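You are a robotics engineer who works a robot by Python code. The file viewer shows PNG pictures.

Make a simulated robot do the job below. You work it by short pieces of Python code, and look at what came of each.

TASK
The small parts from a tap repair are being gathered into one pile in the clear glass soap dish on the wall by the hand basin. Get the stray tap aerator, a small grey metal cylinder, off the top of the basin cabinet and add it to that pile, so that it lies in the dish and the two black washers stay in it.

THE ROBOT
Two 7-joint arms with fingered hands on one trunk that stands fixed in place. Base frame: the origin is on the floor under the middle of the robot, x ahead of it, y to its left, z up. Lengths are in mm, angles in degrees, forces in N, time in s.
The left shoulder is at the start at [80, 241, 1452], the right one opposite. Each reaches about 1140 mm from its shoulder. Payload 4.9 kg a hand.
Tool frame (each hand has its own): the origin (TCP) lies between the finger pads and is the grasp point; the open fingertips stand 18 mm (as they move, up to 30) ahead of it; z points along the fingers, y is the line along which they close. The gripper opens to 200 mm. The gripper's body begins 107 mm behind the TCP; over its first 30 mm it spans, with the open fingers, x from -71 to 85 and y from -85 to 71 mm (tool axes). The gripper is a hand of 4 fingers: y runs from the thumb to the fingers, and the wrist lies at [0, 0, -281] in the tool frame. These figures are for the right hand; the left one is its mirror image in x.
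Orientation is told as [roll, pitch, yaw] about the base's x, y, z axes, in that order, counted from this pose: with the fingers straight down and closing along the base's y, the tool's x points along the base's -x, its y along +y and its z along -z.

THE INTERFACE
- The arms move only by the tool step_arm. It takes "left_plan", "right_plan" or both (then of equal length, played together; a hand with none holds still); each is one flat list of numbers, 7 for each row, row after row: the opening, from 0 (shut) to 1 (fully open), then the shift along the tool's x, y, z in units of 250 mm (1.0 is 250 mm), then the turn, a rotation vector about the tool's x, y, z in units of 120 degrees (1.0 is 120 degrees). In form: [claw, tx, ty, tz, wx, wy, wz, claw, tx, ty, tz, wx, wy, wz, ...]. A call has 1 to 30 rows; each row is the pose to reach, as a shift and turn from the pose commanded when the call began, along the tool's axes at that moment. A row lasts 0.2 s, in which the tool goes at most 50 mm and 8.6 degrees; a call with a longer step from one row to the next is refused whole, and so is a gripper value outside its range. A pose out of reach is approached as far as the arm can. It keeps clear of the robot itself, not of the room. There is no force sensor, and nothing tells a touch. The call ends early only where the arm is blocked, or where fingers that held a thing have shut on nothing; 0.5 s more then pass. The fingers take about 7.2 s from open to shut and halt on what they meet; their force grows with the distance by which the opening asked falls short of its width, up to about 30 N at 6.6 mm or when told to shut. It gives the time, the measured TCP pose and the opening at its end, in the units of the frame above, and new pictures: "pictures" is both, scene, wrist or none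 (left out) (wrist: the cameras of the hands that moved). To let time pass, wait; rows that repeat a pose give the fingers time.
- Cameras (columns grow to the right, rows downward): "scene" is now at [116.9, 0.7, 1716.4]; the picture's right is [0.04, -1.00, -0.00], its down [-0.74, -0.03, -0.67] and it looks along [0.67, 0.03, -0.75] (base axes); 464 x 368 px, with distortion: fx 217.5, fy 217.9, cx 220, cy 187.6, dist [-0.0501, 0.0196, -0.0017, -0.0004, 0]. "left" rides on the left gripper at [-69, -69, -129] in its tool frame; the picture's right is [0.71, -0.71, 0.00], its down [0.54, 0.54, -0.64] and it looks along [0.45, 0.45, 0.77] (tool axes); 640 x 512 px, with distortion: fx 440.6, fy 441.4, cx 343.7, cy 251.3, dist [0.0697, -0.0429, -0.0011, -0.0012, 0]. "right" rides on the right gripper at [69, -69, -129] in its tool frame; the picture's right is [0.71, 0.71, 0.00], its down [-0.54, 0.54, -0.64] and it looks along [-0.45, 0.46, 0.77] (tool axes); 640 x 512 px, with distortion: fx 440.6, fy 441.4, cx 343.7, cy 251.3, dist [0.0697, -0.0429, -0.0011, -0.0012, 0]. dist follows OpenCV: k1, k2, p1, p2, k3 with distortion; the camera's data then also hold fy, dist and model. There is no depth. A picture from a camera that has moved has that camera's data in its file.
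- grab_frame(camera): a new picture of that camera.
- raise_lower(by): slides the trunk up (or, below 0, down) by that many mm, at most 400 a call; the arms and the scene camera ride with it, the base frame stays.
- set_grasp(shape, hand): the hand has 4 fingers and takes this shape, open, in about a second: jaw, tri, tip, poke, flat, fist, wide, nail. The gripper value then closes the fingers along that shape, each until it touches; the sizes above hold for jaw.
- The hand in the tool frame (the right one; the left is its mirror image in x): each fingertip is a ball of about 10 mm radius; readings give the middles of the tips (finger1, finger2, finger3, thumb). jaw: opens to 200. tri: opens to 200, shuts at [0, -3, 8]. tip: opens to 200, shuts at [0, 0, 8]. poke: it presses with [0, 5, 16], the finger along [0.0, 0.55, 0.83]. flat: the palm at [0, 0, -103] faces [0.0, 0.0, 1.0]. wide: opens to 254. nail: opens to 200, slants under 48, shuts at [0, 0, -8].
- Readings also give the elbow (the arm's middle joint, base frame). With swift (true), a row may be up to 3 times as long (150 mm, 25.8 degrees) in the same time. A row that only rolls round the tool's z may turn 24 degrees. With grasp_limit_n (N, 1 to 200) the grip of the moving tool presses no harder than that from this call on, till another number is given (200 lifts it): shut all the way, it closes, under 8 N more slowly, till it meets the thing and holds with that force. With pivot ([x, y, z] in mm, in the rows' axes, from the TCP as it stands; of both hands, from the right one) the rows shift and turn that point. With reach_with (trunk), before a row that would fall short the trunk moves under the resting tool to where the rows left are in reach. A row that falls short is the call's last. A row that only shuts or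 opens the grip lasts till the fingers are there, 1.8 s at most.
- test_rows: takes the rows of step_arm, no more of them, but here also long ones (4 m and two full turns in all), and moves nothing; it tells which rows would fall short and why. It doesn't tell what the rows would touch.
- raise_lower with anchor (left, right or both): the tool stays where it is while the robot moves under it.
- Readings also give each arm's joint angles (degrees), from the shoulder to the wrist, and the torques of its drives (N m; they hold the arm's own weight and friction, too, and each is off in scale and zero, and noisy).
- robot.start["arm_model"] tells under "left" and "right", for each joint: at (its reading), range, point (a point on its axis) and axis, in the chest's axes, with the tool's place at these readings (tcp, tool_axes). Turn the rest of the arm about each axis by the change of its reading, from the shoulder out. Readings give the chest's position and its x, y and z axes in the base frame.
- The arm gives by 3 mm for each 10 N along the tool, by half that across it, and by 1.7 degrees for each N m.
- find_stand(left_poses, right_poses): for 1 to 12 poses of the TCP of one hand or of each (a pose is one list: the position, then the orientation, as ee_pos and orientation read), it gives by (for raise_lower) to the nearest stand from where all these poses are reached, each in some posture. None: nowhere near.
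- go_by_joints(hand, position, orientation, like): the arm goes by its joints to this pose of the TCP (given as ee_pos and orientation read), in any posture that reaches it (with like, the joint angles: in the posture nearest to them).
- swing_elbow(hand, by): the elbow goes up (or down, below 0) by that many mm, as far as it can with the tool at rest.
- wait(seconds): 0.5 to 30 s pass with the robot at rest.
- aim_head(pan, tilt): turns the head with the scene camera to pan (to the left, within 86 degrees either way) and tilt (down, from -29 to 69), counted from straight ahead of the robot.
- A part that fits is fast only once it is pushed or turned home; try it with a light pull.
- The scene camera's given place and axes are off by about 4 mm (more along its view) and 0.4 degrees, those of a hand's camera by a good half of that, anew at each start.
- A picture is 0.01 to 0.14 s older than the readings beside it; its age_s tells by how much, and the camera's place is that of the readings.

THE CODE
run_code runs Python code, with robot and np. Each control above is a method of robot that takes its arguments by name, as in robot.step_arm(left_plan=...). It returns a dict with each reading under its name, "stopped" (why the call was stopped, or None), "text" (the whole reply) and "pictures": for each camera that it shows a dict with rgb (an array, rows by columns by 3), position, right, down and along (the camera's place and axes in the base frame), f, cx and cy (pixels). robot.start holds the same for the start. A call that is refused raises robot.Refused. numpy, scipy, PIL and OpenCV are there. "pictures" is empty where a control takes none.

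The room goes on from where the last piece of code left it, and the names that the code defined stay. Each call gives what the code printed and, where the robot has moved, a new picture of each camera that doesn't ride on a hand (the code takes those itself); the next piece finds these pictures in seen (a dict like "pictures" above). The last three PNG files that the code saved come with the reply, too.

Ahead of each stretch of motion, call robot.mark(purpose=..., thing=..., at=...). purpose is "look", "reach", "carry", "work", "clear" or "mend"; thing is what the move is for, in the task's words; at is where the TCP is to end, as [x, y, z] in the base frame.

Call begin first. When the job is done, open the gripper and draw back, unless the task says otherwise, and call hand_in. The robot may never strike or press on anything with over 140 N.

Request:
begin()

```text
The code runs in /workdir/runs/start0.
clock: 0.0
left_ee_pos: [323.4, 522.5, 1312.5]
left_orientation: [0.0, 0.1, 0.0]
left_gripper_width: 199.7
left_shape: jaw
left_fingertips: [[-110.2, 0.7, 8.7], [0.4, 110.0, 8.2], [109.4, -0.2, 8.7], [-0.2, -110.0, 7.9]]
left_joint angles: [-17.7, 106.9, 74.4, 136.7, -112.6, -88.1, -30.9]
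left_joint torques: [0.24, 23.51, -16.55, -7.64, -0.27, -0.07, 0.04]
left_elbow: [496.8, 149.1, 1592.9]
right_ee_pos: [652.1, -481.1, 1343.3]
right_orientation: [0.0, 0.1, -0.1]
right_gripper_width: 199.9
right_shape: jaw
right_fingertips: [[108.7, -0.1, 7.8], [-0.2, 108.6, 8.1], [-108.6, 0.6, 7.8], [-0.6, -110.8, 8.3]]
right_joint angles: [65.0, 87.4, -64.7, 95.8, 89.8, -115.3, -59.8]
right_joint torques: [1.17, 33.81, 14.05, -0.96, 0.06, 0.13, 0.2]
right_elbow: [304.2, -631.1, 1449.5]
trunk travel left (down, up): [-470.0, 370.0]
chest position: [5.8, -1.8, 1451.7]
chest axes: [[1.0, -0.0004, -0.0042], [0.0004, 1.0, 0.0013], [0.0042, -0.0013, 1.0]]
head pan, tilt: [2.2, 48.0]
at 0 s; pictures: scene
```

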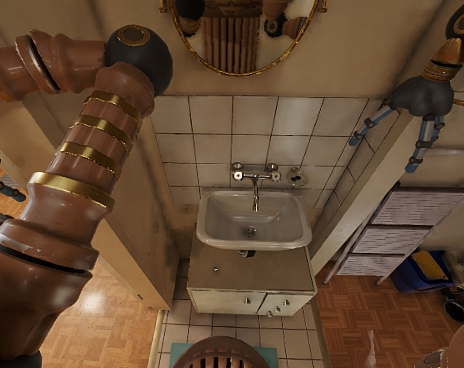

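```python
import numpy as np, cv2
from PIL import Image
s=robot.start
for k,v in s.items():
    if k not in('pictures','text'): print(k,v)
print(s['pictures'].keys())
p=s['pictures']['scene']
print({k:v for k,v in p.items() if k!='rgb'})
im=Image.fromarray(p['rgb'])
im.resize((1392,1104),Image.BICUBIC).save('a.png')
im.crop((170,140,340,330)).resize((1190,1330),Image.BICUBIC).save('b.png')
```

```text
stopped None
clock 0.0
left_ee_pos [323.4, 522.5, 1312.5]
left_orientation [0.0, 0.1, 0.0]
left_gripper_width 199.7
left_shape jaw
left_fingertips [[-110.2, 0.7, 8.7], [0.4, 110.0, 8.2], [109.4, -0.2, 8.7], [-0.2, -110.0, 7.9]]
left_joint angles [-17.7, 106.9, 74.4, 136.7, -112.6, -88.1, -30.9]
left_joint torques [0.24, 23.51, -16.55, -7.64, -0.27, -0.07, 0.04]
left_elbow [496.8, 149.1, 1592.9]
right_ee_pos [652.1, -481.1, 1343.3]
right_orientation [0.0, 0.1, -0.1]
right_gripper_width 199.9
right_shape jaw
right_fingertips [[108.7, -0.1, 7.8], [-0.2, 108.6, 8.1], [-108.6, 0.6, 7.8], [-0.6, -110.8, 8.3]]
right_joint angles [65.0, 87.4, -64.7, 95.8, 89.8, -115.3, -59.8]
right_joint torques [1.17, 33.81, 14.05, -0.96, 0.06, 0.13, 0.2]
right_elbow [304.2, -631.1, 1449.5]
trunk travel left (down, up) [-470.0, 370.0]
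chest position [5.8, -1.8, 1451.7]
chest axes [[1.0, -0.0004, -0.0042], [0.0004, 1.0, 0.0013], [0.0042, -0.0013, 1.0]]
head pan, tilt [2.2, 48.0]
arm_model {'left': {'at': [-17.72, 106.86, 74.44, 136.69, -112.55, -88.11, -30.89], 'range': [[-107.0, 107.0], [-66.0, 124.0], [-147.0, 147.0], [2.0, 147.0], [-164.0, 164.0], [-115.0, 115.0], [-172.0, 172.0]], 'point': [[73.4, 243.0, 110.4], [73.9, 242.9, 0.1], [196.0, 203.9, 39.6], [490.0, 151.8, 142.4], [454.7, 285.2, 153.4], [310.7, 525.9, 142.7], [311.2, 525.8, 72.7]], 'axis': [[-0.0042, 0.0013, 1.0], [-0.3044, -0.9526, 0.0], [-0.9104, 0.2909, -0.2943], [-0.3517, -0.1693, 0.9207], [0.5129, -0.8576, 0.0382], [0.8581, 0.5134, 0.0056], [-0.0075, 0.0016, 1.0]], 'slides': [False, False, False, False, False, False, False], 'tcp': [312.8, 525.5, -138.0], 'tool_axes': [[-1.0, 0.0, -0.0075], [0.0, 1.0, -0.0016], [0.0075, -0.0016, -1.0]]}, 'right': {'at': [65.03, 87.41, -64.71, 95.81, 89.77, -115.31, -59.84], 'range': [[-107.0, 107.0], [-66.0, 124.0], [-147.0, 147.0], [2.0, 147.0], [-164.0, 164.0], [-115.0, 115.0], [-172.0, 172.0]], 'point': [[73.4, -238.9, 111.1], [73.9, -239.0, 0.8], [130.5, -360.5, -4.9], [296.8, -628.9, -0.3], [420.5, -604.6, 56.8], [639.2, -477.0, 178.0], [639.6, -477.1, 108.0]], 'axis': [[0.0042, -0.0013, -1.0], [-0.9065, -0.4222, -0.0033], [0.4219, -0.9056, -0.0422], [-0.3738, -0.2162, 0.902], [0.779, 0.4547, 0.4318], [0.5019, -0.8649, 0.0052], [0.0068, -0.0021, -1.0]], 'slides': [False, False, False, False, False, False, False], 'tcp': [641.1, -477.6, -102.7], 'tool_axes': [[-1.0, 0.0005, -0.0068], [0.0005, 1.0, -0.0021], [0.0068, -0.0021, -1.0]]}}
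dict_keys(['scene', 'right', 'left'])
{'position': array([1.1690e+02, 7.0000e-01, 1.7164e+03]), 'right': array([ 0.0384, -0.9993, -0.0015]), 'down': array([-0.745 , -0.0277, -0.6665]), 'along': array([ 0.666 ,  0.0267, -0.7455]), 'f': 217.5, 'cx': 220.0, 'cy': 187.6, 'fy': 217.9, 'dist': array([-0.0501,  0.0196, -0.0017, -0.0004,  0.    ]), 'model': 'radial', 'age_s': 0.121}
at 0 s; pictures: a.png, b.png
```

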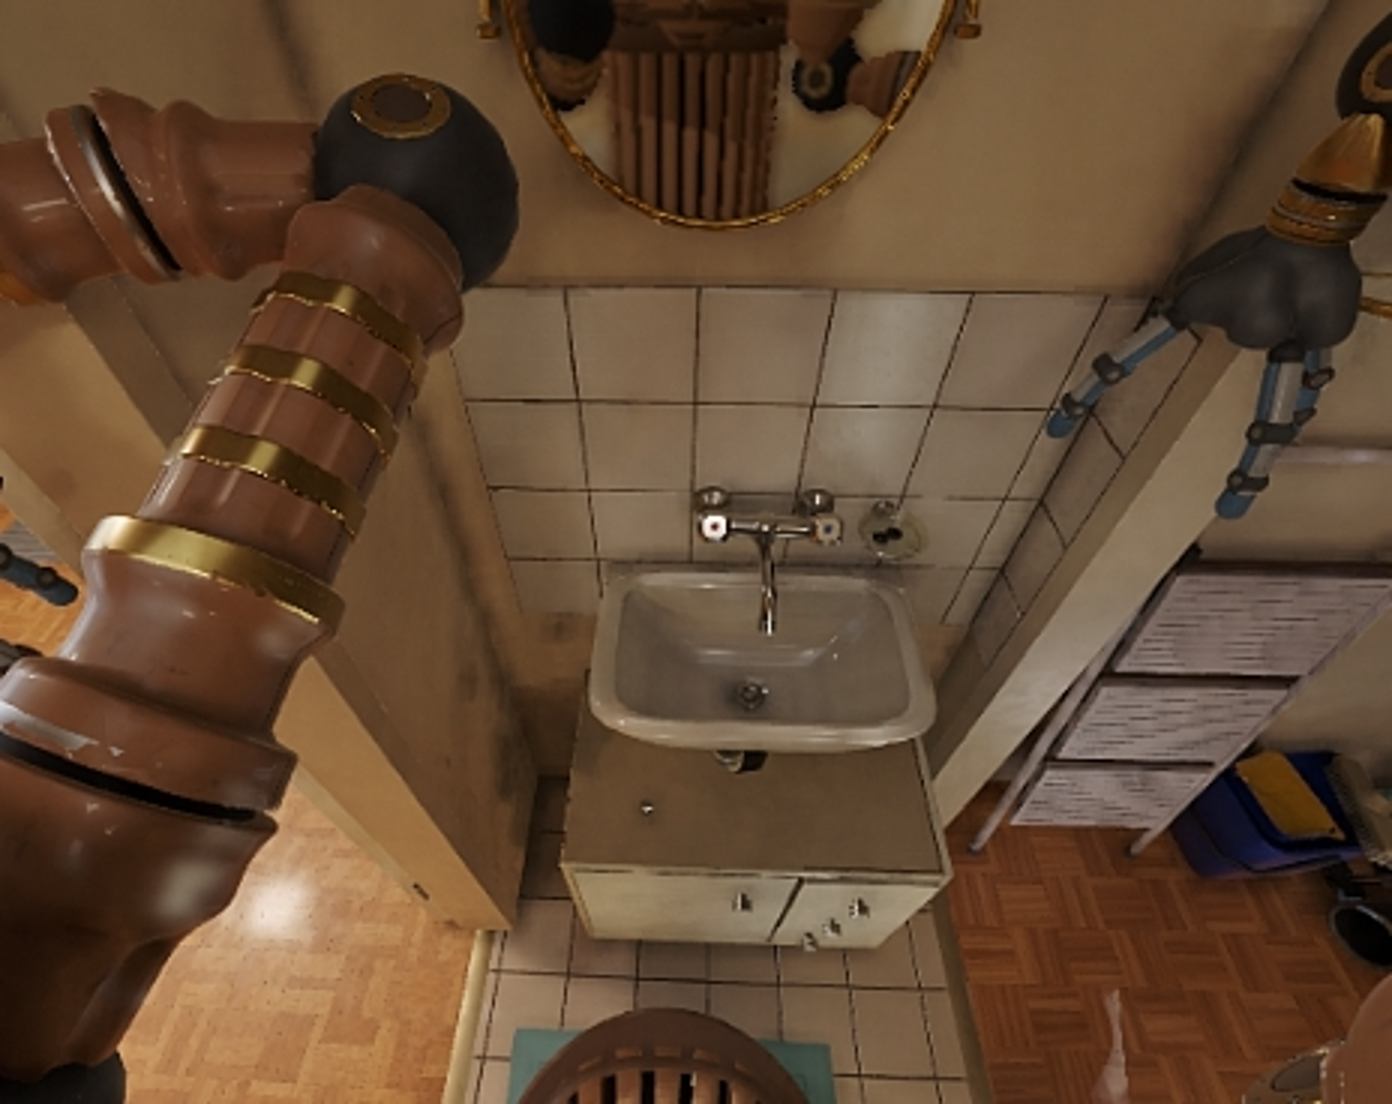

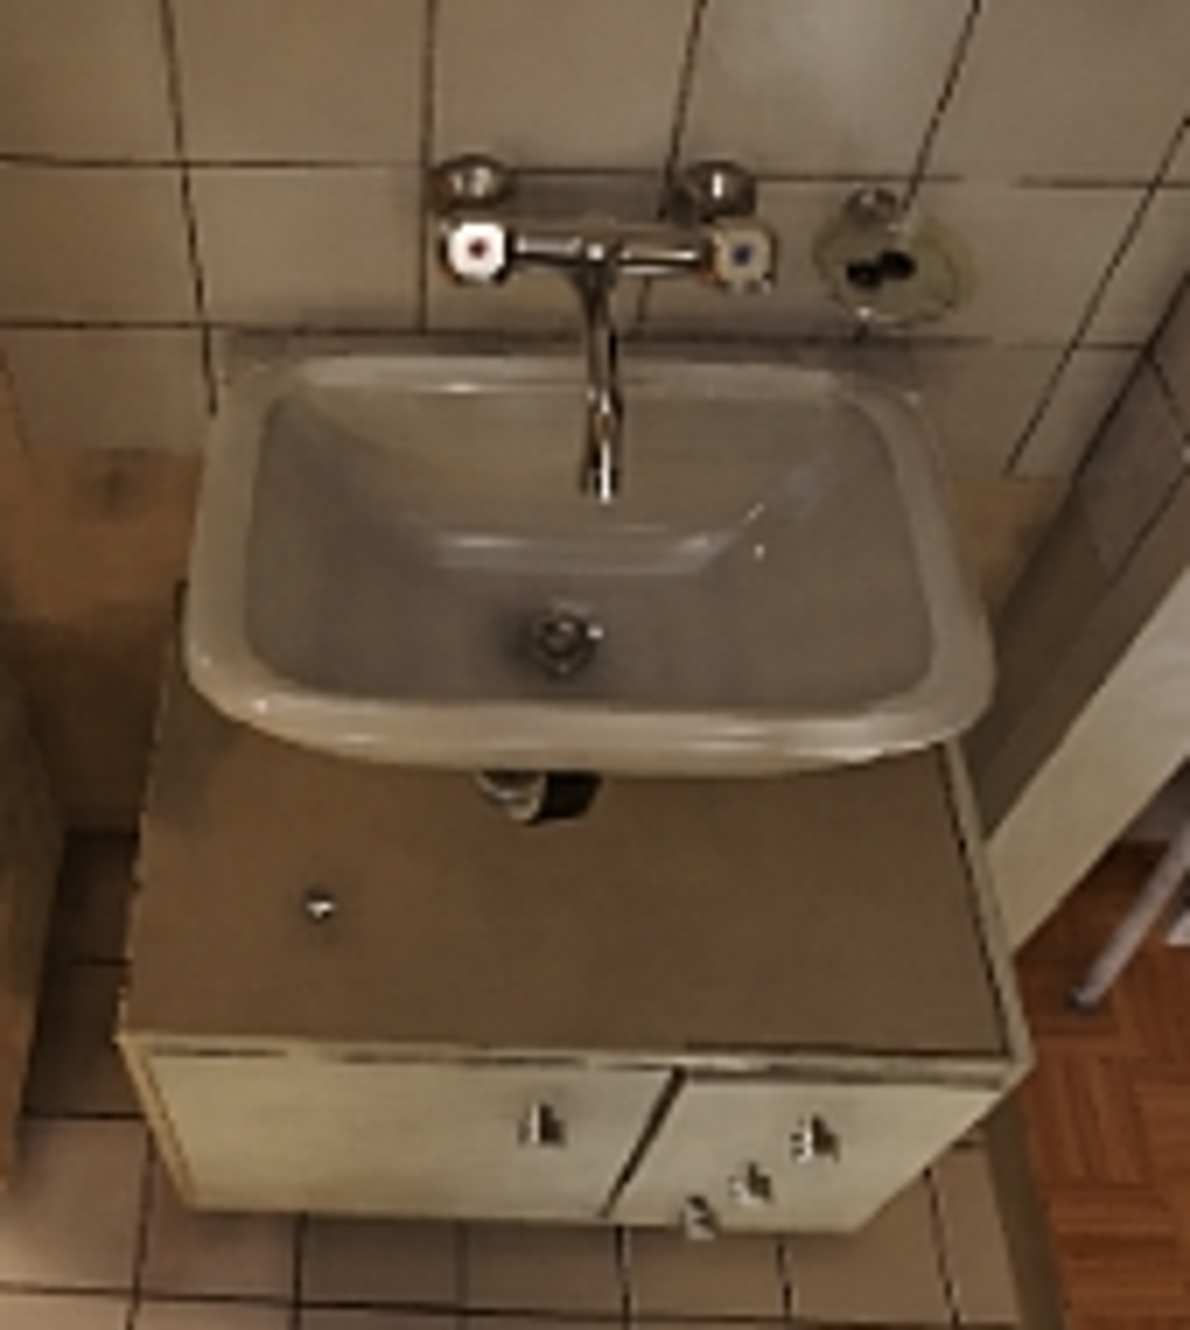

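```python
P0={}
for c in('left','right','scene'):
    P0[c]=s['pictures'][c]
for c in('left','right'):
    p=P0[c]
    print({k:v for k,v in p.items() if k!='rgb'})
    Image.fromarray(p['rgb']).resize((1280,1024),Image.BICUBIC).save(c+'.png')
```

```text
{'position': array([ 392.7,  452. , 1441.9]), 'right': array([-7.075e-01, -7.067e-01, -6.000e-04]), 'down': array([-0.5407,  0.5408,  0.6442]), 'along': array([-0.455 ,  0.4561, -0.7648]), 'f': 440.6, 'cx': 343.7, 'cy': 251.3, 'fy': 441.4, 'dist': array([ 0.0697, -0.0429, -0.0011, -0.0012,  0.    ]), 'model': 'radial', 'age_s': 0.111}
{'position': array([ 583.2, -550. , 1471. ]), 'right': array([-0.7064,  0.7078,  0.0021]), 'down': array([0.5431, 0.5401, 0.6429]), 'along': array([ 0.4539,  0.4553, -0.766 ]), 'f': 440.6, 'cx': 343.7, 'cy': 251.3, 'fy': 441.4, 'dist': array([ 0.0697, -0.0429, -0.0011, -0.0012,  0.    ]), 'model': 'radial', 'age_s': 0.118}
at 0 s; pictures: left.png, right.png
```

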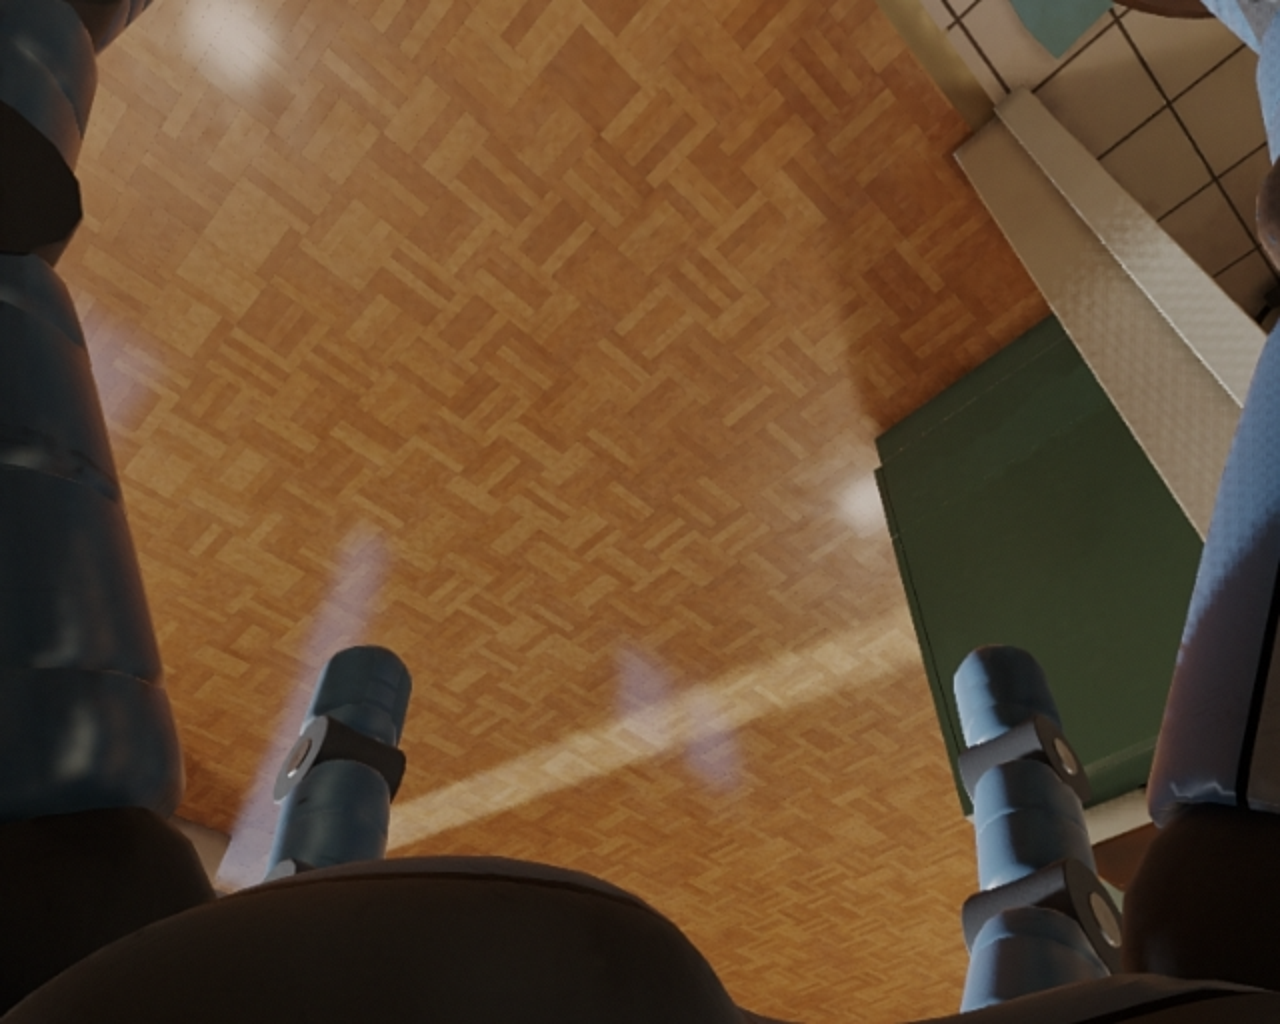

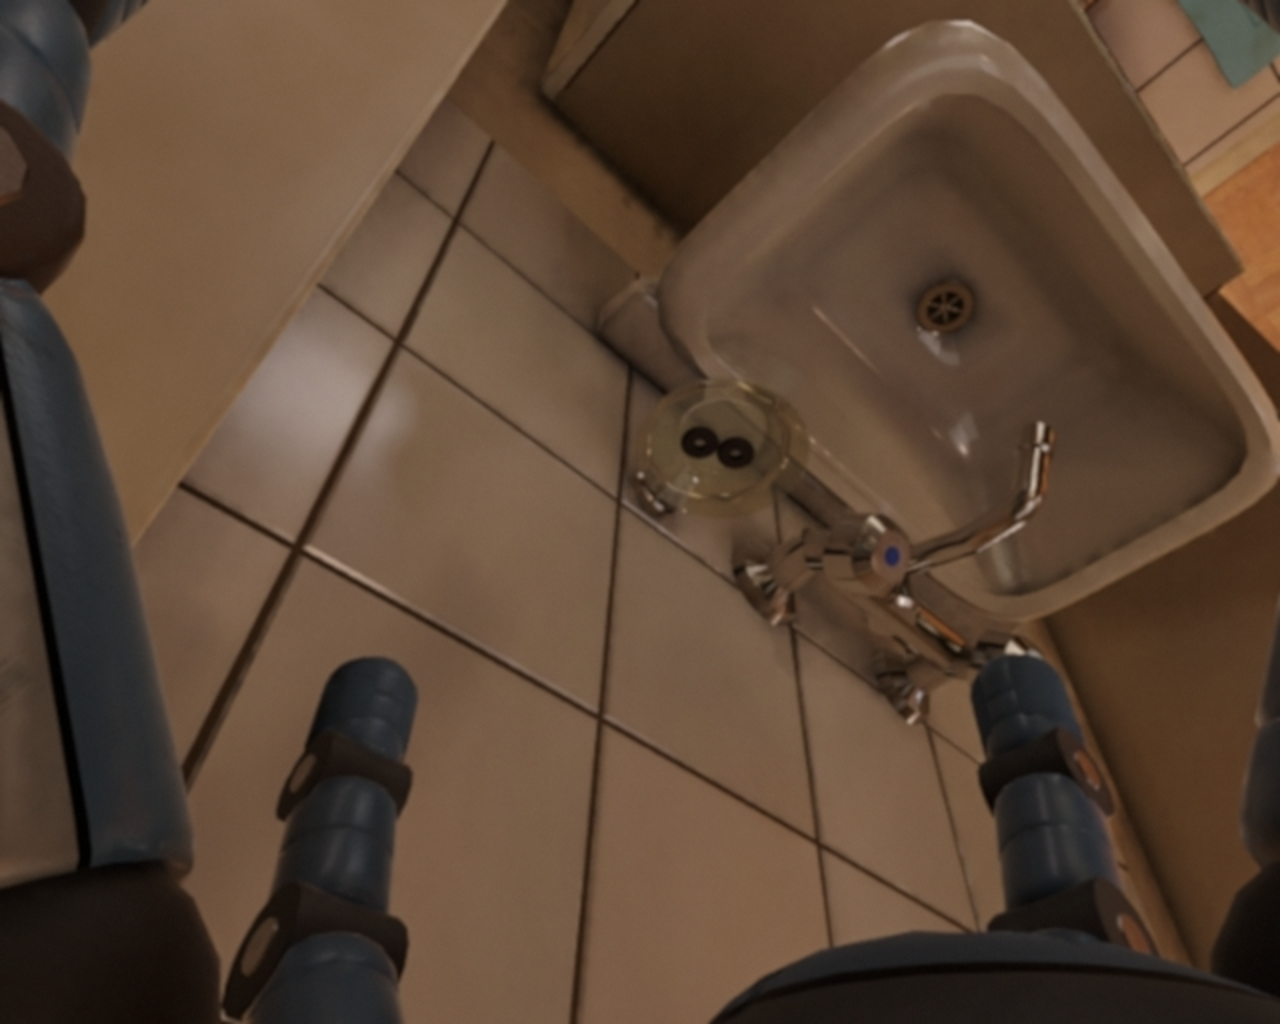

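```python
from scipy.spatial.transform import Rotation as Rot
def K(p): return np.array([[p['f'],0,p['cx']],[0,p.get('fy',p['f']),p['cy']],[0,0,1.]])
def Rc(p):
    M=np.array([p['right'],p['down'],p['along']]).T
    U,_,Vt=np.linalg.svd(M); return U@Vt
def ray(p,u,v):
    q=cv2.undistortPoints(np.array([[[u,v]]],float),K(p),np.array(p['dist'],float))[0,0]
    d=Rc(p)@np.array([q[0],q[1],1]); return np.array(p['position'],float),d/np.linalg.norm(d)
def proj(p,X):
    X=np.atleast_2d(np.array(X,float)); Y=(X-p['position'])@Rc(p)
    return cv2.projectPoints(Y,np.zeros(3),np.zeros(3),K(p),np.array(p['dist'],float))[0][:,0]
def tri(*obs):
    A=np.zeros((3,3));b=np.zeros(3);rs=[]
    for p,u,v in obs:
        o,d=ray(p,u,v);M=np.eye(3)-np.outer(d,d);A+=M;b+=M@o;rs.append((o,d))
    X=np.linalg.solve(A,b)
    return X.round(1),[round(float(np.linalg.norm(np.cross(X-o,d))),1) for o,d in rs]
def onp(p,u,v,ax,val):
    o,d=ray(p,u,v);return (o+d*(val-o[ax])/d[ax]).round(1)
def crop(p,box,sc,name,grid=10,gain=1.0):
    x0,y0,x1,y1=box
    a=np.clip(p['rgb'][y0:y1,x0:x1].astype(float)*gain,0,255).astype(np.uint8)
    a=cv2.resize(a,None,fx=sc,fy=sc,interpolation=cv2.INTER_CUBIC)
    for x in range((x0+grid-1)//grid*grid,x1,grid):
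        X=int((x-x0+.5)*sc);cv2.line(a,(X,0),(X,8),(0,255,0),1);cv2.putText(a,str(x),(X-12,20),0,.4,(0,255,0),1)
    for y in range((y0+grid-1)//grid*grid,y1,grid):
        Y=int((y-y0+.5)*sc);cv2.line(a,(0,Y),(8,Y),(0,255,0),1);cv2.putText(a,str(y),(10,Y+4),0,.4,(0,255,0),1)
    Image.fromarray(a).save(name)
S=P0['scene'];R=P0['right'];L=P0['left']
def sb(x,y): return (170+x/7-.5,140+y/7-.5)
def r2(x,y): return (x/2-.25,y/2-.25)
print('washerR',tri((S,*sb(898,263)),(R,*r2(699,442))))
print('washerL',tri((S,*sb(863,272)),(R,*r2(736,452))))
print('drain',tri((S,*sb(562,641)),(R,*r2(945,306))))
print('blue',tri((S,*sb(742,254)),(R,*r2(891,556))))
print('spout',tri((S,*sb(603,497)),(R,*r2(1041,426))))
print('cab FL',tri((S,*sb(120,1035)),(R,*r2(1243,270))))
print('tile',tri((S,*sb(917,176)),(R,*r2(620,499))))
print('tile',tri((S,936/3-.5,407/3-.5),(R,*r2(601,718))))
print('floor cab', onp(S,*sb(195,1207),2,0),onp(S,*sb(860,1228),2,0))
print('left wall end', onp(S,515/3,928/3,2,0),onp(S,440/3,925/3,2,0),onp(S,540/3,775/3,2,0))
print('left wall end', onp(L,*r2(955,152),2,0),onp(L,*r2(1022,88),2,0),onp(L,*r2(998,112),2,0))
```

```text
washerR (array([ 804.7, -318. , 1030.6]), [0.0, 0.0])
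washerL (array([ 795.5, -294.7, 1029.4]), [1.2, 1.2])
drain (array([ 684.7, -125.9,  759.5]), [0.3, 0.3])
blue (array([ 756.4, -202.6, 1082.7]), [0.1, 0.1])
spout (array([ 660.7, -127.9,  968.9]), [0.1, 0.1])
cab FL (array([462.8, 186.7, 559.4]), [1.0, 1.0])
tile (array([ 857.3, -334.4, 1056.2]), [1.1, 1.1])
tile (array([ 856.2, -334.5, 1216.2]), [0.3, 0.3])
floor cab [464. 177.   0.] [ 467.  -493.9    0. ]
left wall end [472.6 362.2   0. ] [470.3 543.    0. ] [856.2 362.    0. ]
left wall end [-251.8  498.6    0. ] [-244.4  375.5    0. ] [-248.3  419.1    0. ]
at 0 s; pictures: none, as the robot has not moved
```

```python
for z in (555,565,575): print('aer',onp(S,*sb(320,907),2,z))
print('cab FR',onp(S,*sb(1030,1065),2,559),'cab BL',onp(S,*sb(180,585),2,559))
print('cab BR from R',onp(R,*r2(543,92),2,559),onp(R,*r2(543,92),0,857))
print('cab front edge from R',onp(R,*r2(1075,0),2,559))
for z in (820,850,880):
  print(z,'basin front',onp(S,*sb(600,750),2,z),onp(S,*sb(600,778),2,z),'L',onp(S,*sb(185,650),2,z),'R',onp(S,*sb(995,680),2,z),'back',onp(S,*sb(600,340),2,z))
  print('  fromR',onp(R,*r2(1120,190),2,z),onp(R,*r2(1200,300),2,z),onp(R,*r2(1150,560),2,z),onp(R,*r2(780,140),2,z))
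print('back',onp(S,*sb(600,340),0,857),onp(R,*r2(598,330),0,857))
print('right wall', onp(S,940/3,830/3,2,0),onp(R,*r2(320,287),0,857),onp(R,*r2(180,485),0,857),onp(S,1150/3,298/3,0,857),onp(S,1040/3,500/3,0,857))
crop(S,(190,245,250,300),18,'a.png')
crop(R,(305,175,415,270),10,'b.png',gain=1.6)
crop(S,(280,0,464,300),4,'c.png',grid=20,gain=1.3)
```

```text
aer [564.5  45.4 555. ]
aer [560.6  45.  565. ]
aer [556.8  44.6 575. ]
cab FR [ 462.2 -474.8  559. ] cab BL [848.6 185.4 559. ]
cab BR from R [ 857.6 -469.8  559. ] [ 857.  -469.9  560.9]
cab front edge from R [ 460.2 -177.   559. ]
820 basin front [ 570.2 -138.1  820. ] [ 551.  -136.9  820. ] L [632.9 134.7 820. ] R [ 628.3 -404.2  820. ] back [ 921.3 -161.7  820. ]
  fromR [ 533.7 -149.3  820. ] [532.  -22.2 820. ] [694.  219.8 820. ] [ 684.6 -354.1  820. ]
850 basin front [ 555.  -133.5  850. ] [ 536.4 -132.3  850. ] L [615.6 130.2 850. ] R [ 611.2 -390.7  850. ] back [ 894.4 -156.3  850. ]
  fromR [ 535.9 -167.8  850. ] [534.4 -46.5 850. ] [688.9 184.3 850. ] [ 680.  -363.1  850. ]
880 basin front [ 539.9 -128.8  880. ] [ 521.9 -127.6  880. ] L [598.3 125.7 880. ] R [ 594.  -377.1  880. ] back [ 867.5 -150.8  880. ]
  fromR [ 538.2 -186.2  880. ] [536.7 -70.8 880. ] [683.8 148.8 880. ] [ 675.3 -372.2  880. ]
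back [ 857.  -148.7  891.7] [ 857.  -368.6  889.1]
right wall [ 741.2 -705.7    0. ] [ 857.  -534.7 1059.6] [ 857.  -535.5 1217.5] [ 857.  -539.1 1369.9] [ 857.  -545.8 1053.3]
at 0 s; pictures: a.png, b.png, c.png
```

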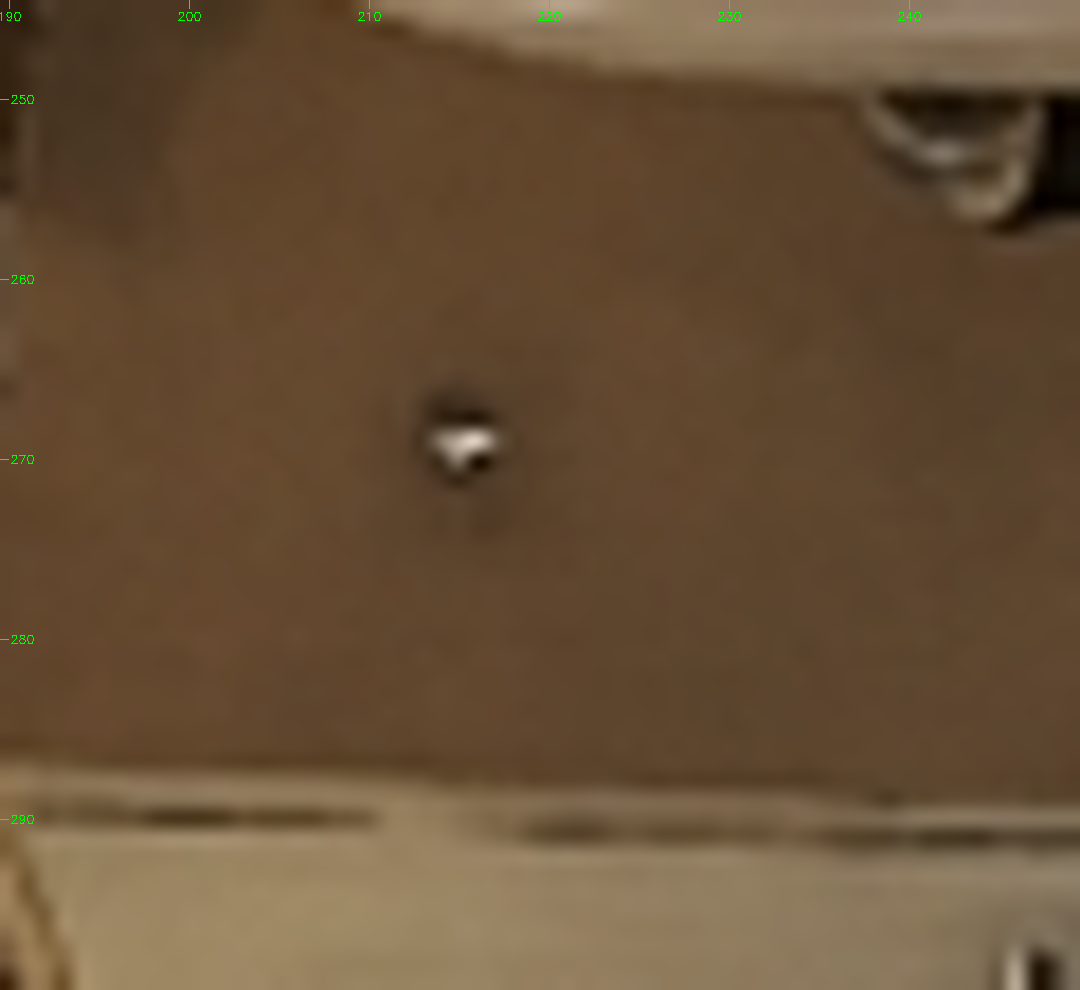

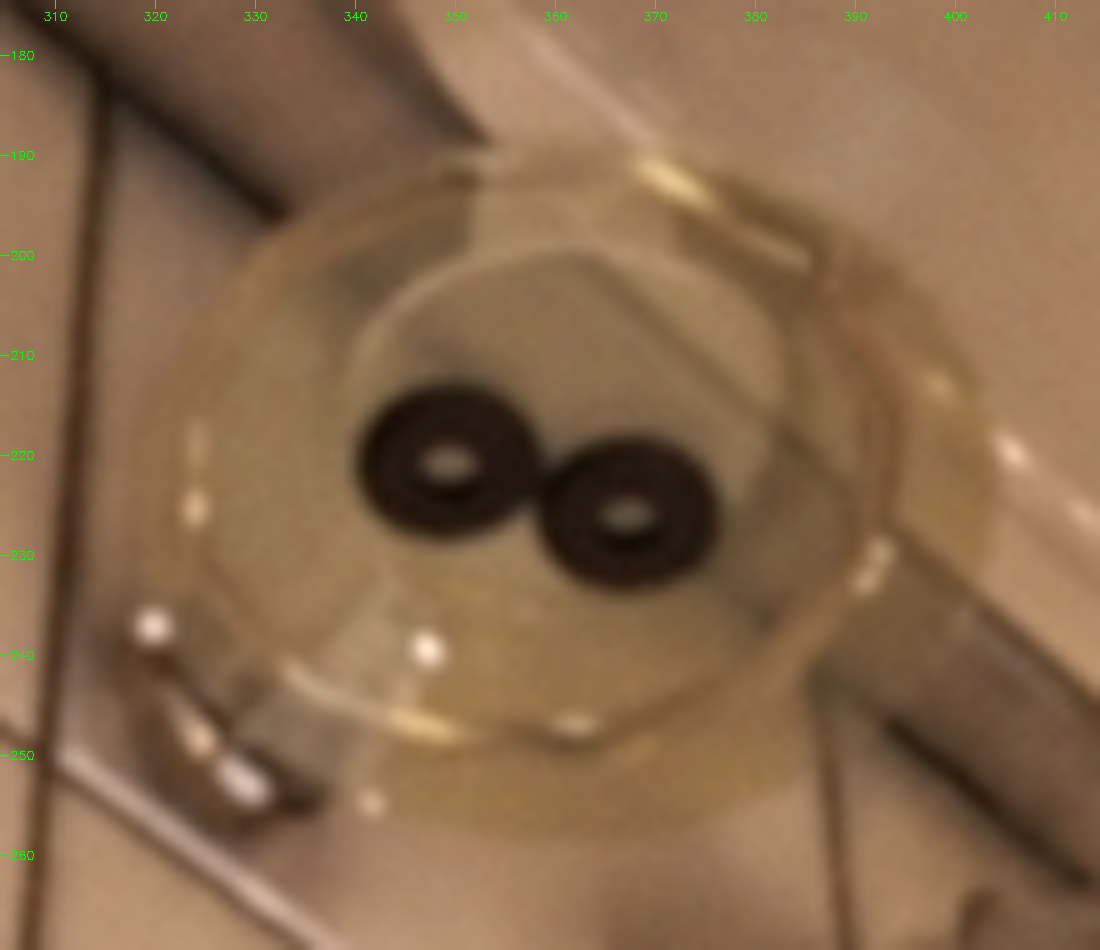

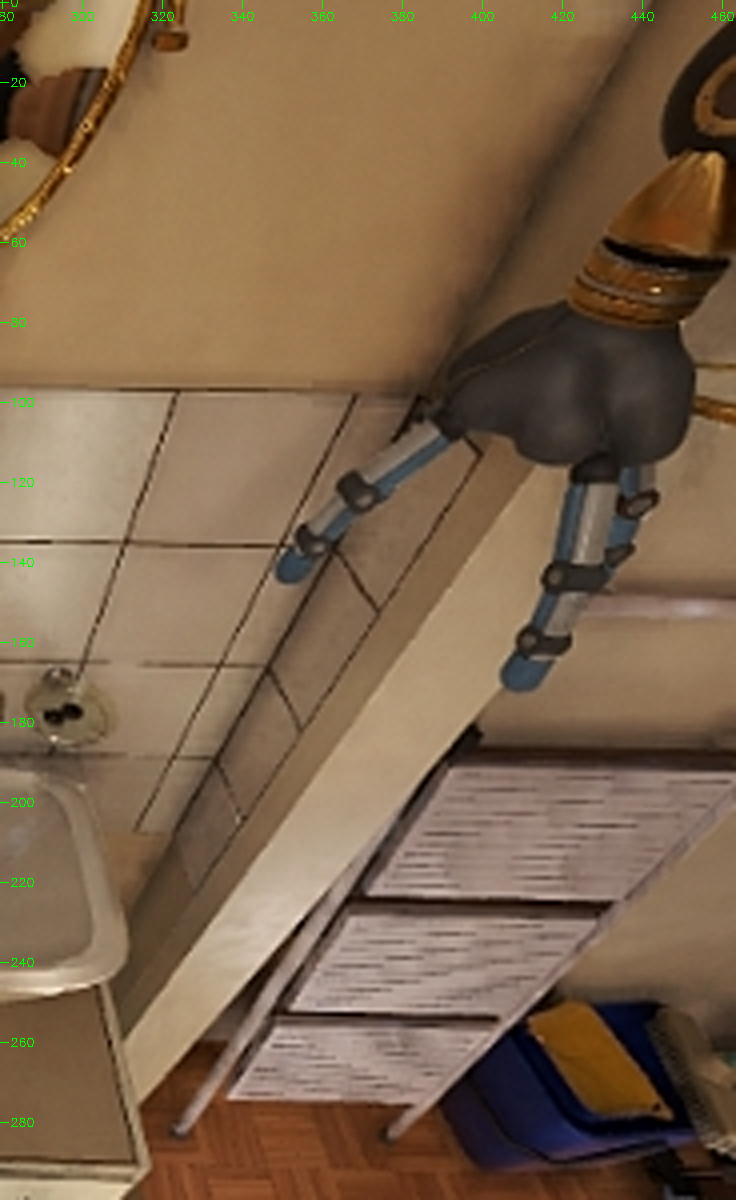

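```python
def sc(x,y): return (280+x/4-.5,y/4-.5)
print('stub inner edge',onp(S,*sc(530,470),1,-540),onp(S,*sc(130,1035),1,-540),onp(S,*sc(330,750),1,-540))
print('tile end',onp(S,*sc(378,610),1,-540))
print('corner',onp(S,*sc(270,665),0,857),onp(S,*sc(215,760),0,857))
for uv in [(320,287),(180,485),(445,95)]:
    o,d=ray(R,*r2(*uv)); print('R edge ray',d, onp(R,*r2(*uv),0,700))
# average some frames
def avg(c,n=6):
    fs=[robot.grab_frame(camera=c)['pictures'][c] for _ in range(n)]
    p=dict(fs[-1]);p['rgb']=np.mean([f['rgb'].astype(float) for f in fs],0).round().astype(np.uint8);return p
S=avg('scene');R=avg('right')
crop(S,(225,150,325,200),12,'a.png',gain=1.6)
crop(R,(300,170,540,380),5,'b.png',grid=20,gain=1.6)
crop(S,(205,259,227,281),40,'c.png',grid=2,gain=1.3)
```

```text
stub inner edge [ 704.1 -540.  1391.1] [ 691.2 -540.   447.2] [ 703.9 -540.  1085.3]
tile end [ 755.5 -540.  1219.6]
corner [ 857.  -545.  1058.9] [ 857.  -544.9  896.6]
R edge ray [ 0.55377455  0.03092951 -0.83209201] [ 700.  -543.5 1295.5]
R edge ray [ 0.7332438   0.03885808 -0.67885461] [ 700.  -543.8 1362.9]
R edge ray [ 0.35230575  0.01649567 -0.93573957] [ 700.  -544.5 1160.8]
at 0 s; pictures: a.png, b.png, c.png
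```

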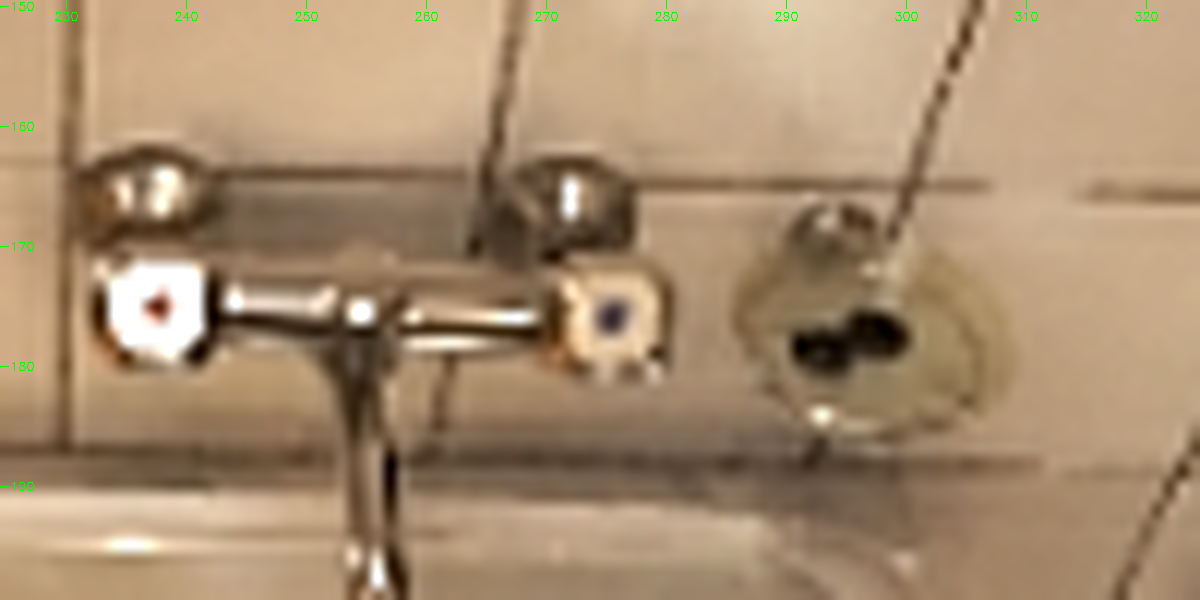

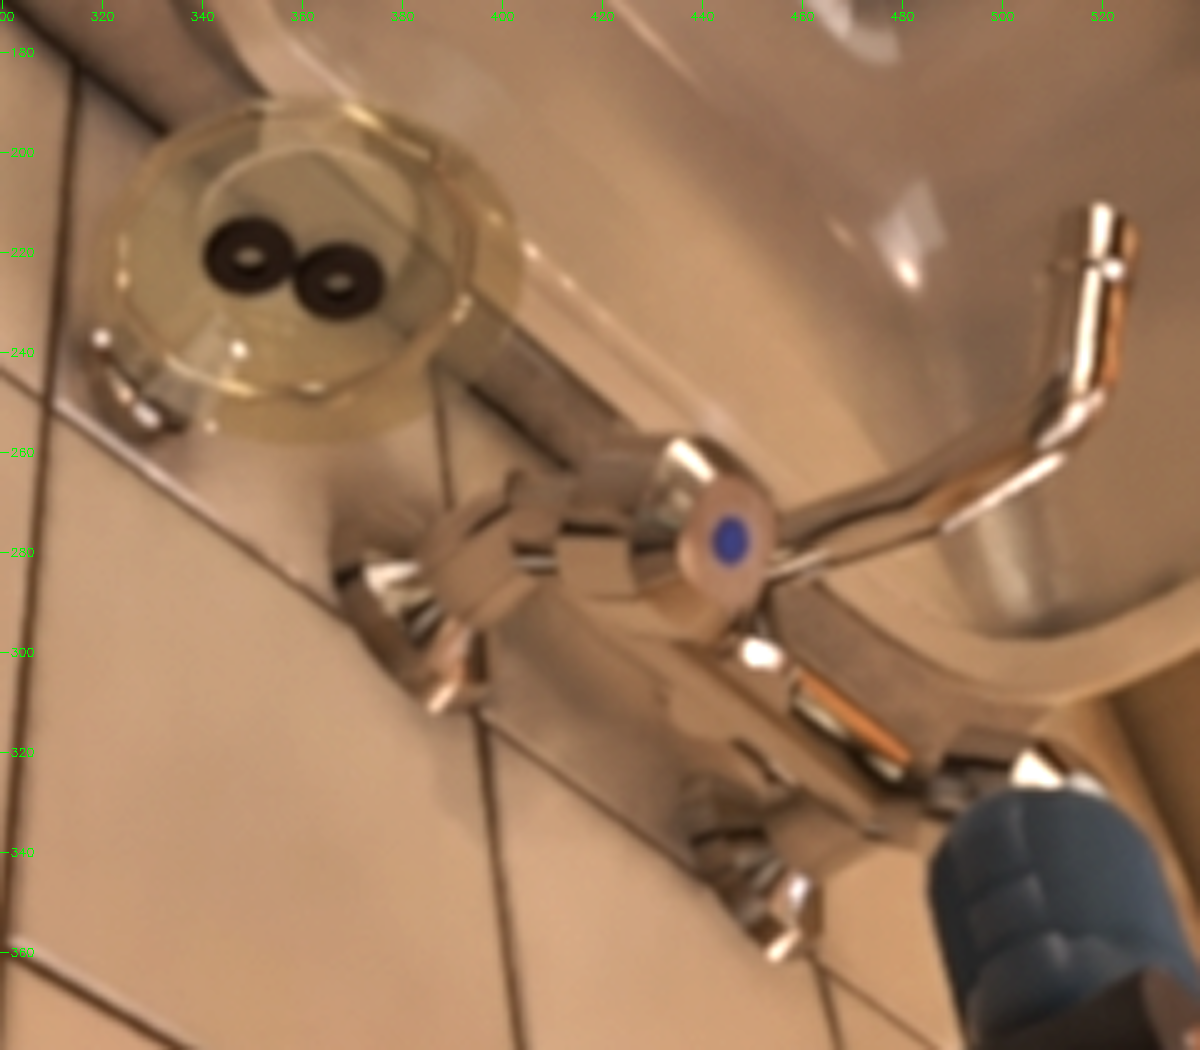

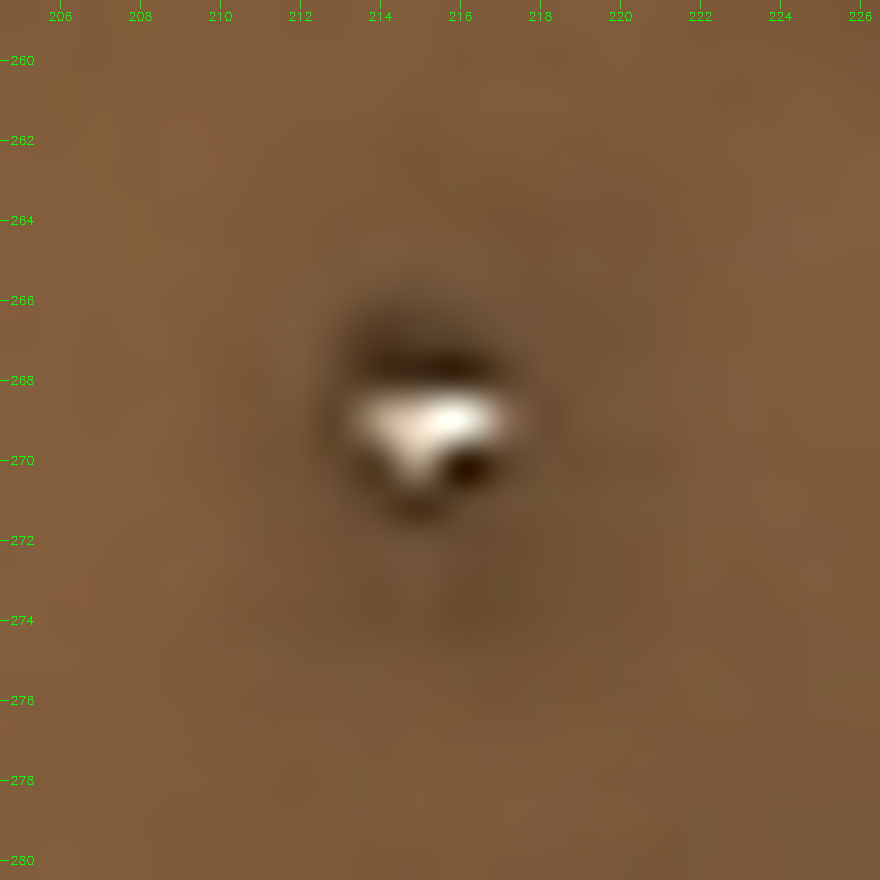

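```python
from scipy.optimize import least_squares
rimR=[(317.5,226),(322,208),(333,197),(348,190.5),(362,189),(378,192),(393,201),(402,213),(404.3,224),(399,240),(388,251),(375,256.5),(360,258.3),(345,256.5)]
rimS=[(285.7,175.5),(287.5,171.3),(301,169.8),(306,173),(309.3,178.7),(307,183.3),(299,186),(292,184.3),(287.3,180)]
def res(q):
    r=[]
    for p,pts,w in((R,rimR,1),(S,rimS,.6)):
        for u,v in pts:
            o,d=ray(p,u,v);X=o+d*(q[2]-o[2])/d[2];r.append(w*(np.hypot(*(X[:2]-q[:2]))-q[3]))
    return r
f=least_squares(res,[795,-305,1045,50]);print(f.x.round(1),np.round(f.fun,1))
print('washers',tri((S,297.7,177.3),(R,349.3,220.6)),tri((S,292.8,178.6),(R,367.2,225.8)))
for z in (1020,1025): print('foot',[onp(R,*uv,2,z) for uv in[(338.5,214),(360,199),(383.5,214)]])
robot.mark(purpose='reach',thing='tap aerator',at=[557,45,578])
r=robot.set_grasp(shape='tip',hand='right');print(r['text'])
S1=avg('scene',3);R1=avg('right',2)
crop(S1,(330,0,464,200),6,'a.png',grid=20,gain=1.4)
Image.fromarray(R1['rgb']).save('b.png')
```

```text
[ 793.8 -309.4 1043.2   52.1] [ 0.1  0.7  0.6  0.1 -0.3 -0.9 -1.2 -0.4  0.3  0.6  1.1  0.4 -0.3  0.1
 -1.7 -1.8  0.1 -0.5  0.  -0.5  1.5  1.8 -0.6]
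washers (array([ 804.7, -317.8, 1029.5]), [0.3, 0.3]) (array([ 796. , -294.9, 1028.2]), [0.6, 0.6])
foot [array([ 812.1, -329.3, 1020. ]), array([ 777.9, -326.3, 1020. ]), array([ 772.6, -289.5, 1020. ])]
foot [array([ 809.6, -331.8, 1025. ]), array([ 775.8, -328.8, 1025. ]), array([ 770.5, -292.4, 1025. ])]
clock: 0.9
left_ee_pos: [323.1, 521.7, 1312.6]
left_orientation: [0.0, 0.1, 0.0]
left_gripper_width: 199.7
left_shape: jaw
left_fingertips: [[-110.2, 0.7, 8.7], [0.4, 110.0, 8.2], [109.4, -0.2, 8.7], [-0.2, -110.0, 7.9]]
left_joint angles: [-17.7, 106.8, 74.4, 136.7, -112.6, -88.1, -30.9]
left_joint torques: [-0.3, 23.11, -16.78, -7.56, -0.28, -0.09, 0.08]
left_elbow: [497.1, 150.0, 1594.4]
right_ee_pos: [651.9, -481.0, 1343.8]
right_orientation: [0.1, 0.1, -0.1]
right_gripper_width: 199.9
right_shape: tip
right_fingertips: [[142.9, -0.4, -10.8], [-0.2, 108.6, 8.1], [-142.7, 0.4, -11.1], [-0.6, -110.8, 8.3]]
right_joint angles: [65.0, 87.4, -64.7, 95.7, 89.8, -115.4, -59.9]
right_joint torques: [1.17, 34.12, 14.43, -0.79, 0.01, 0.26, 0.21]
right_elbow: [304.2, -631.1, 1449.5]
trunk travel left (down, up): [-470.0, 370.0]
chest position: [5.6, -1.7, 1451.7]
chest axes: [[1.0, 0.0001, -0.0042], [-0.0001, 1.0, 0.0013], [0.0042, -0.0013, 1.0]]
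head pan, tilt: [2.2, 48.0]
at 1 s; pictures: scene, a.png, b.png
```

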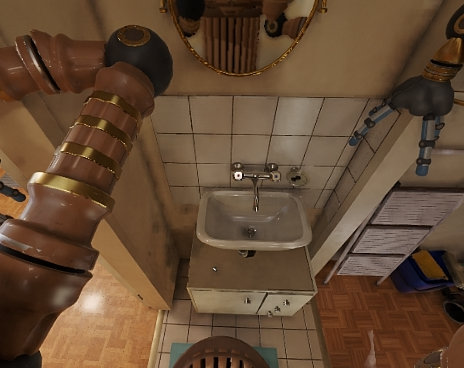

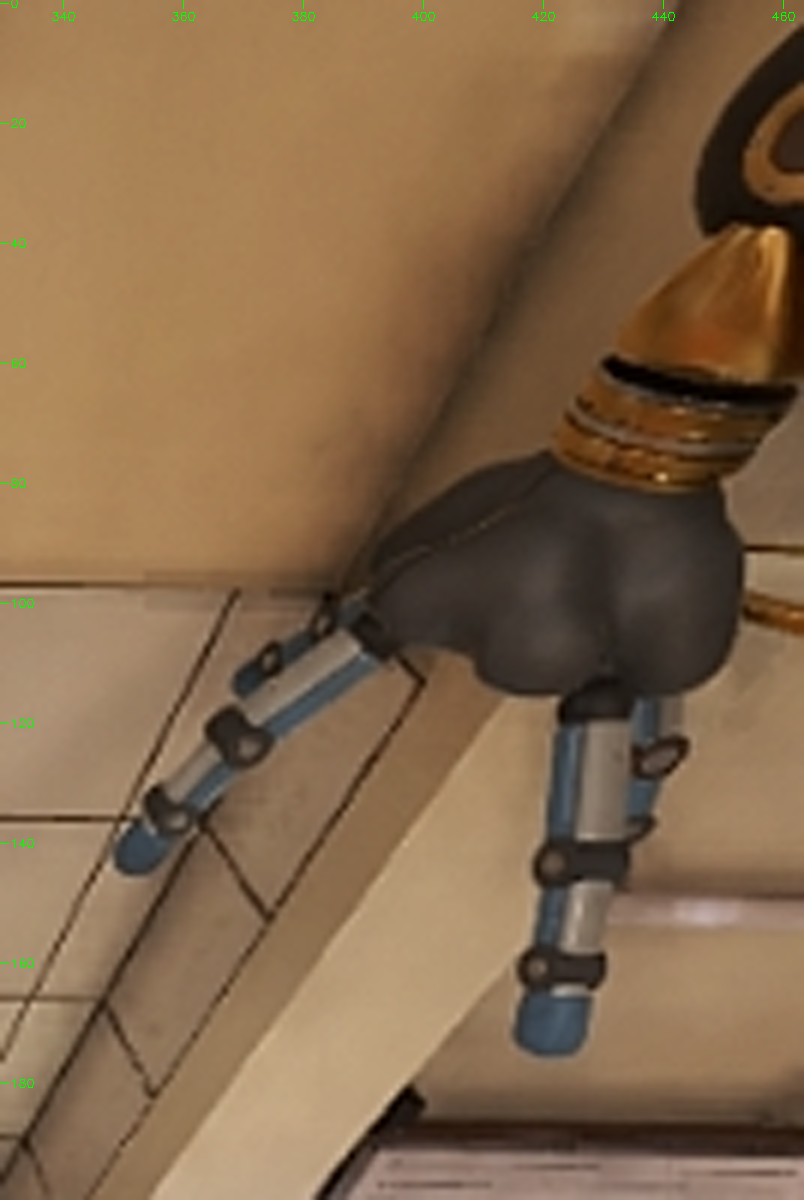

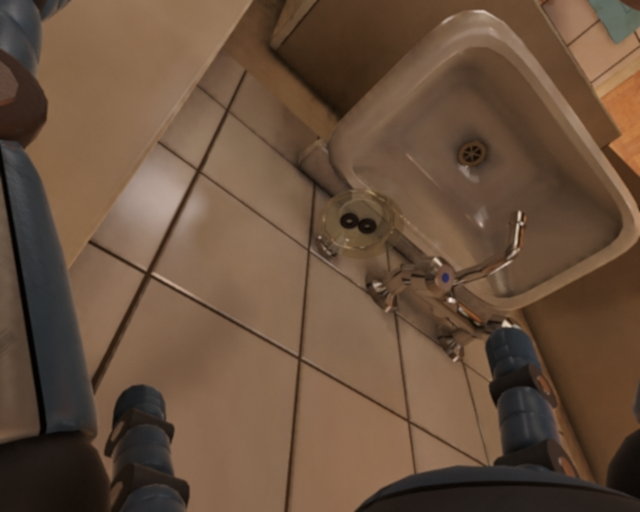

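```python
from scipy.interpolate import CubicSpline, PchipInterpolator
R0=np.diag([-1.,1,-1])
def RR(rpy): return Rot.from_euler('xyz',rpy,degrees=True).as_matrix()@R0
last=r
def pose(): return np.array(last['right_ee_pos']),np.array(last['right_orientation'])
def path(wps,n,ramp=.2):
    W=np.array([np.r_[p,o] for p,o in wps],float)
    d=np.maximum(np.linalg.norm(np.diff(W[:,:3],axis=0),axis=1),5.8*np.linalg.norm(np.diff(W[:,3:],axis=0),axis=1))
    t=np.r_[0,np.cumsum(d)];f=PchipInterpolator(t,W)
    tt=np.linspace(0,t[-1],1000);Q=f(tt)
    a=np.r_[0,np.cumsum(np.maximum(np.linalg.norm(np.diff(Q[:,:3],axis=0),axis=1),5.8*np.linalg.norm(np.diff(Q[:,3:],axis=0),axis=1)))]
    u=(np.arange(n)+.5)/n;v=np.minimum(1,np.minimum(u,1-u)/ramp+.08);sN=np.cumsum(v)/v.sum()
    return f(np.interp(sN*a[-1],a,tt))
def rows(Q,g,start=None):
    p0,o0=start if start is not None else pose();M=RR(o0);g=np.broadcast_to(g,(len(Q),));out=[]
    for q,gi in zip(Q,g):
        out+=[float(gi)/200,*(M.T@(q[:3]-p0)/250),*(Rot.from_matrix(M.T@RR(q[3:])).as_rotvec(degrees=True)/120)]
    return [float(x) for x in out]
def hand(w):
    H=[]
    for sg,nm in((1,'f1'),(-1,'f3')):
        for t in np.linspace(0,1,12): H.append((nm,[sg*(58+85*t),0,-123+112*t],14 if t<.9 else 11))
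    for sg,nm in((1,'f2'),(-1,'th')):
        for t in np.linspace(0,.7,7): H.append((nm,[0,sg*(58+(w/2+10-58)*t+20*np.sin(np.pi*t)*(1-w/200)),-123+131*t],14))
    for a in np.arange(0,360,30): H.append(('body',[50*np.cos(np.radians(a)),50*np.sin(np.radians(a)),-138],32))
    H+=[('cam',[69,-69,-135],25),('neck',[0,0,-190],55),('neck',[0,0,-230],45),('wrist',[0,0,-281],60)]
    return H
BOX={'cab':([461,-475,0],[857,187,559]),'basin':([533,-385,790],[857,132,892]),'bowl':([560,-360,730],[857,105,800]),'wall':([857,-2000,0],[900,2000,3000]),'stub':([695,-660,0],[857,-538,3000]),'lwall':([470,362,0],[857,545,3000]),'tap':([738,-230,1000],[857,-25,1102]),'spout':([645,-142,960],[800,-114,1030])}
def clear(Q,g):
    g=np.broadcast_to(g,(len(Q),));best={}
    for i,(q,w) in enumerate(zip(Q,g)):
        M=RR(q[3:])
        for nm,c,rad in hand(w):
            X=q[:3]+M@c
            for k,(lo,hi) in BOX.items():
                dd=np.linalg.norm(np.maximum(0,np.maximum(lo-X,X-np.array(hi))))-rad
                if k not in best or dd<best[k][0]: best[k]=(round(dd),nm,i)
    return best
p,o=pose()
Q=path([(p,o),([440,-210,1080],[0,-14,0]),([365,-10,800],[0,-26,0]),([372,35,670],[0,-28,0]),([410,45,625],[0,-28,0])],30,.15)
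g=np.maximum(46,200-5.5*np.arange(1,31))
print(np.linalg.norm(np.diff(Q[:,:3],axis=0),axis=1).round())
print(clear(Q,g))
print(robot.test_rows(right_plan=rows(Q,g))['text'])
print(clear(np.array([[556,45,577,0,-28,0.]]),46))
print(clear(np.array([[780,-328,1045,0,-28,65.]]),36))
print(robot.find_stand(right_poses=[[556,45,577,0,-28,0],[780,-328,1045,0,-28,65]])['text'])
```

```text
[16. 24. 32. 38. 38. 38. 38. 38. 38. 38. 38. 38. 38. 38. 38. 38. 38. 38.
 38. 38. 38. 38. 38. 38. 38. 32. 24. 16.  7.]
{'cab': (100, 'f2', 29), 'basin': (32, 'f3', 21), 'bowl': (29, 'f3', 29), 'wall': (56, 'f3', 0), 'stub': (-3, 'body', 0), 'lwall': (256, 'f2', 29), 'tap': (143, 'f3', 11), 'spout': (95, 'f3', 15)}
right hand would fall short: row 12, 13, 14, 15, 16, 17, 18, 19 (row 12: joint 4 at its end (1 is at the shoulder); short by 6.0 mm and 0.0 degrees; another posture of the arm reaches the last pose; with reach_with the robot looks for a place from which the rows are in reach)
right fingertips at the last pose, as now bent (base frame): [[278.0, 44.0, 566.0], [413.0, 153.0, 616.0], [530.0, 45.0, 700.0], [413.0, -66.0, 616.0]]
{'cab': (16, 'f1', 0), 'basin': (25, 'neck', 0), 'bowl': (-6, 'body', 0), 'wall': (169, 'f3', 0), 'stub': (534, 'th', 0), 'lwall': (235, 'body', 0), 'tap': (306, 'wrist', 0), 'spout': (244, 'wrist', 0)}
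{'cab': (418, 'f1', 0), 'basin': (103, 'f1', 0), 'bowl': (196, 'f1', 0), 'wall': (15, 'f3', 0), 'stub': (30, 'wrist', 0), 'lwall': (569, 'f3', 0), 'tap': (9, 'f3', 0), 'spout': (112, 'f3', 0)}
by: -100.0
at 1 s; pictures: scene
```

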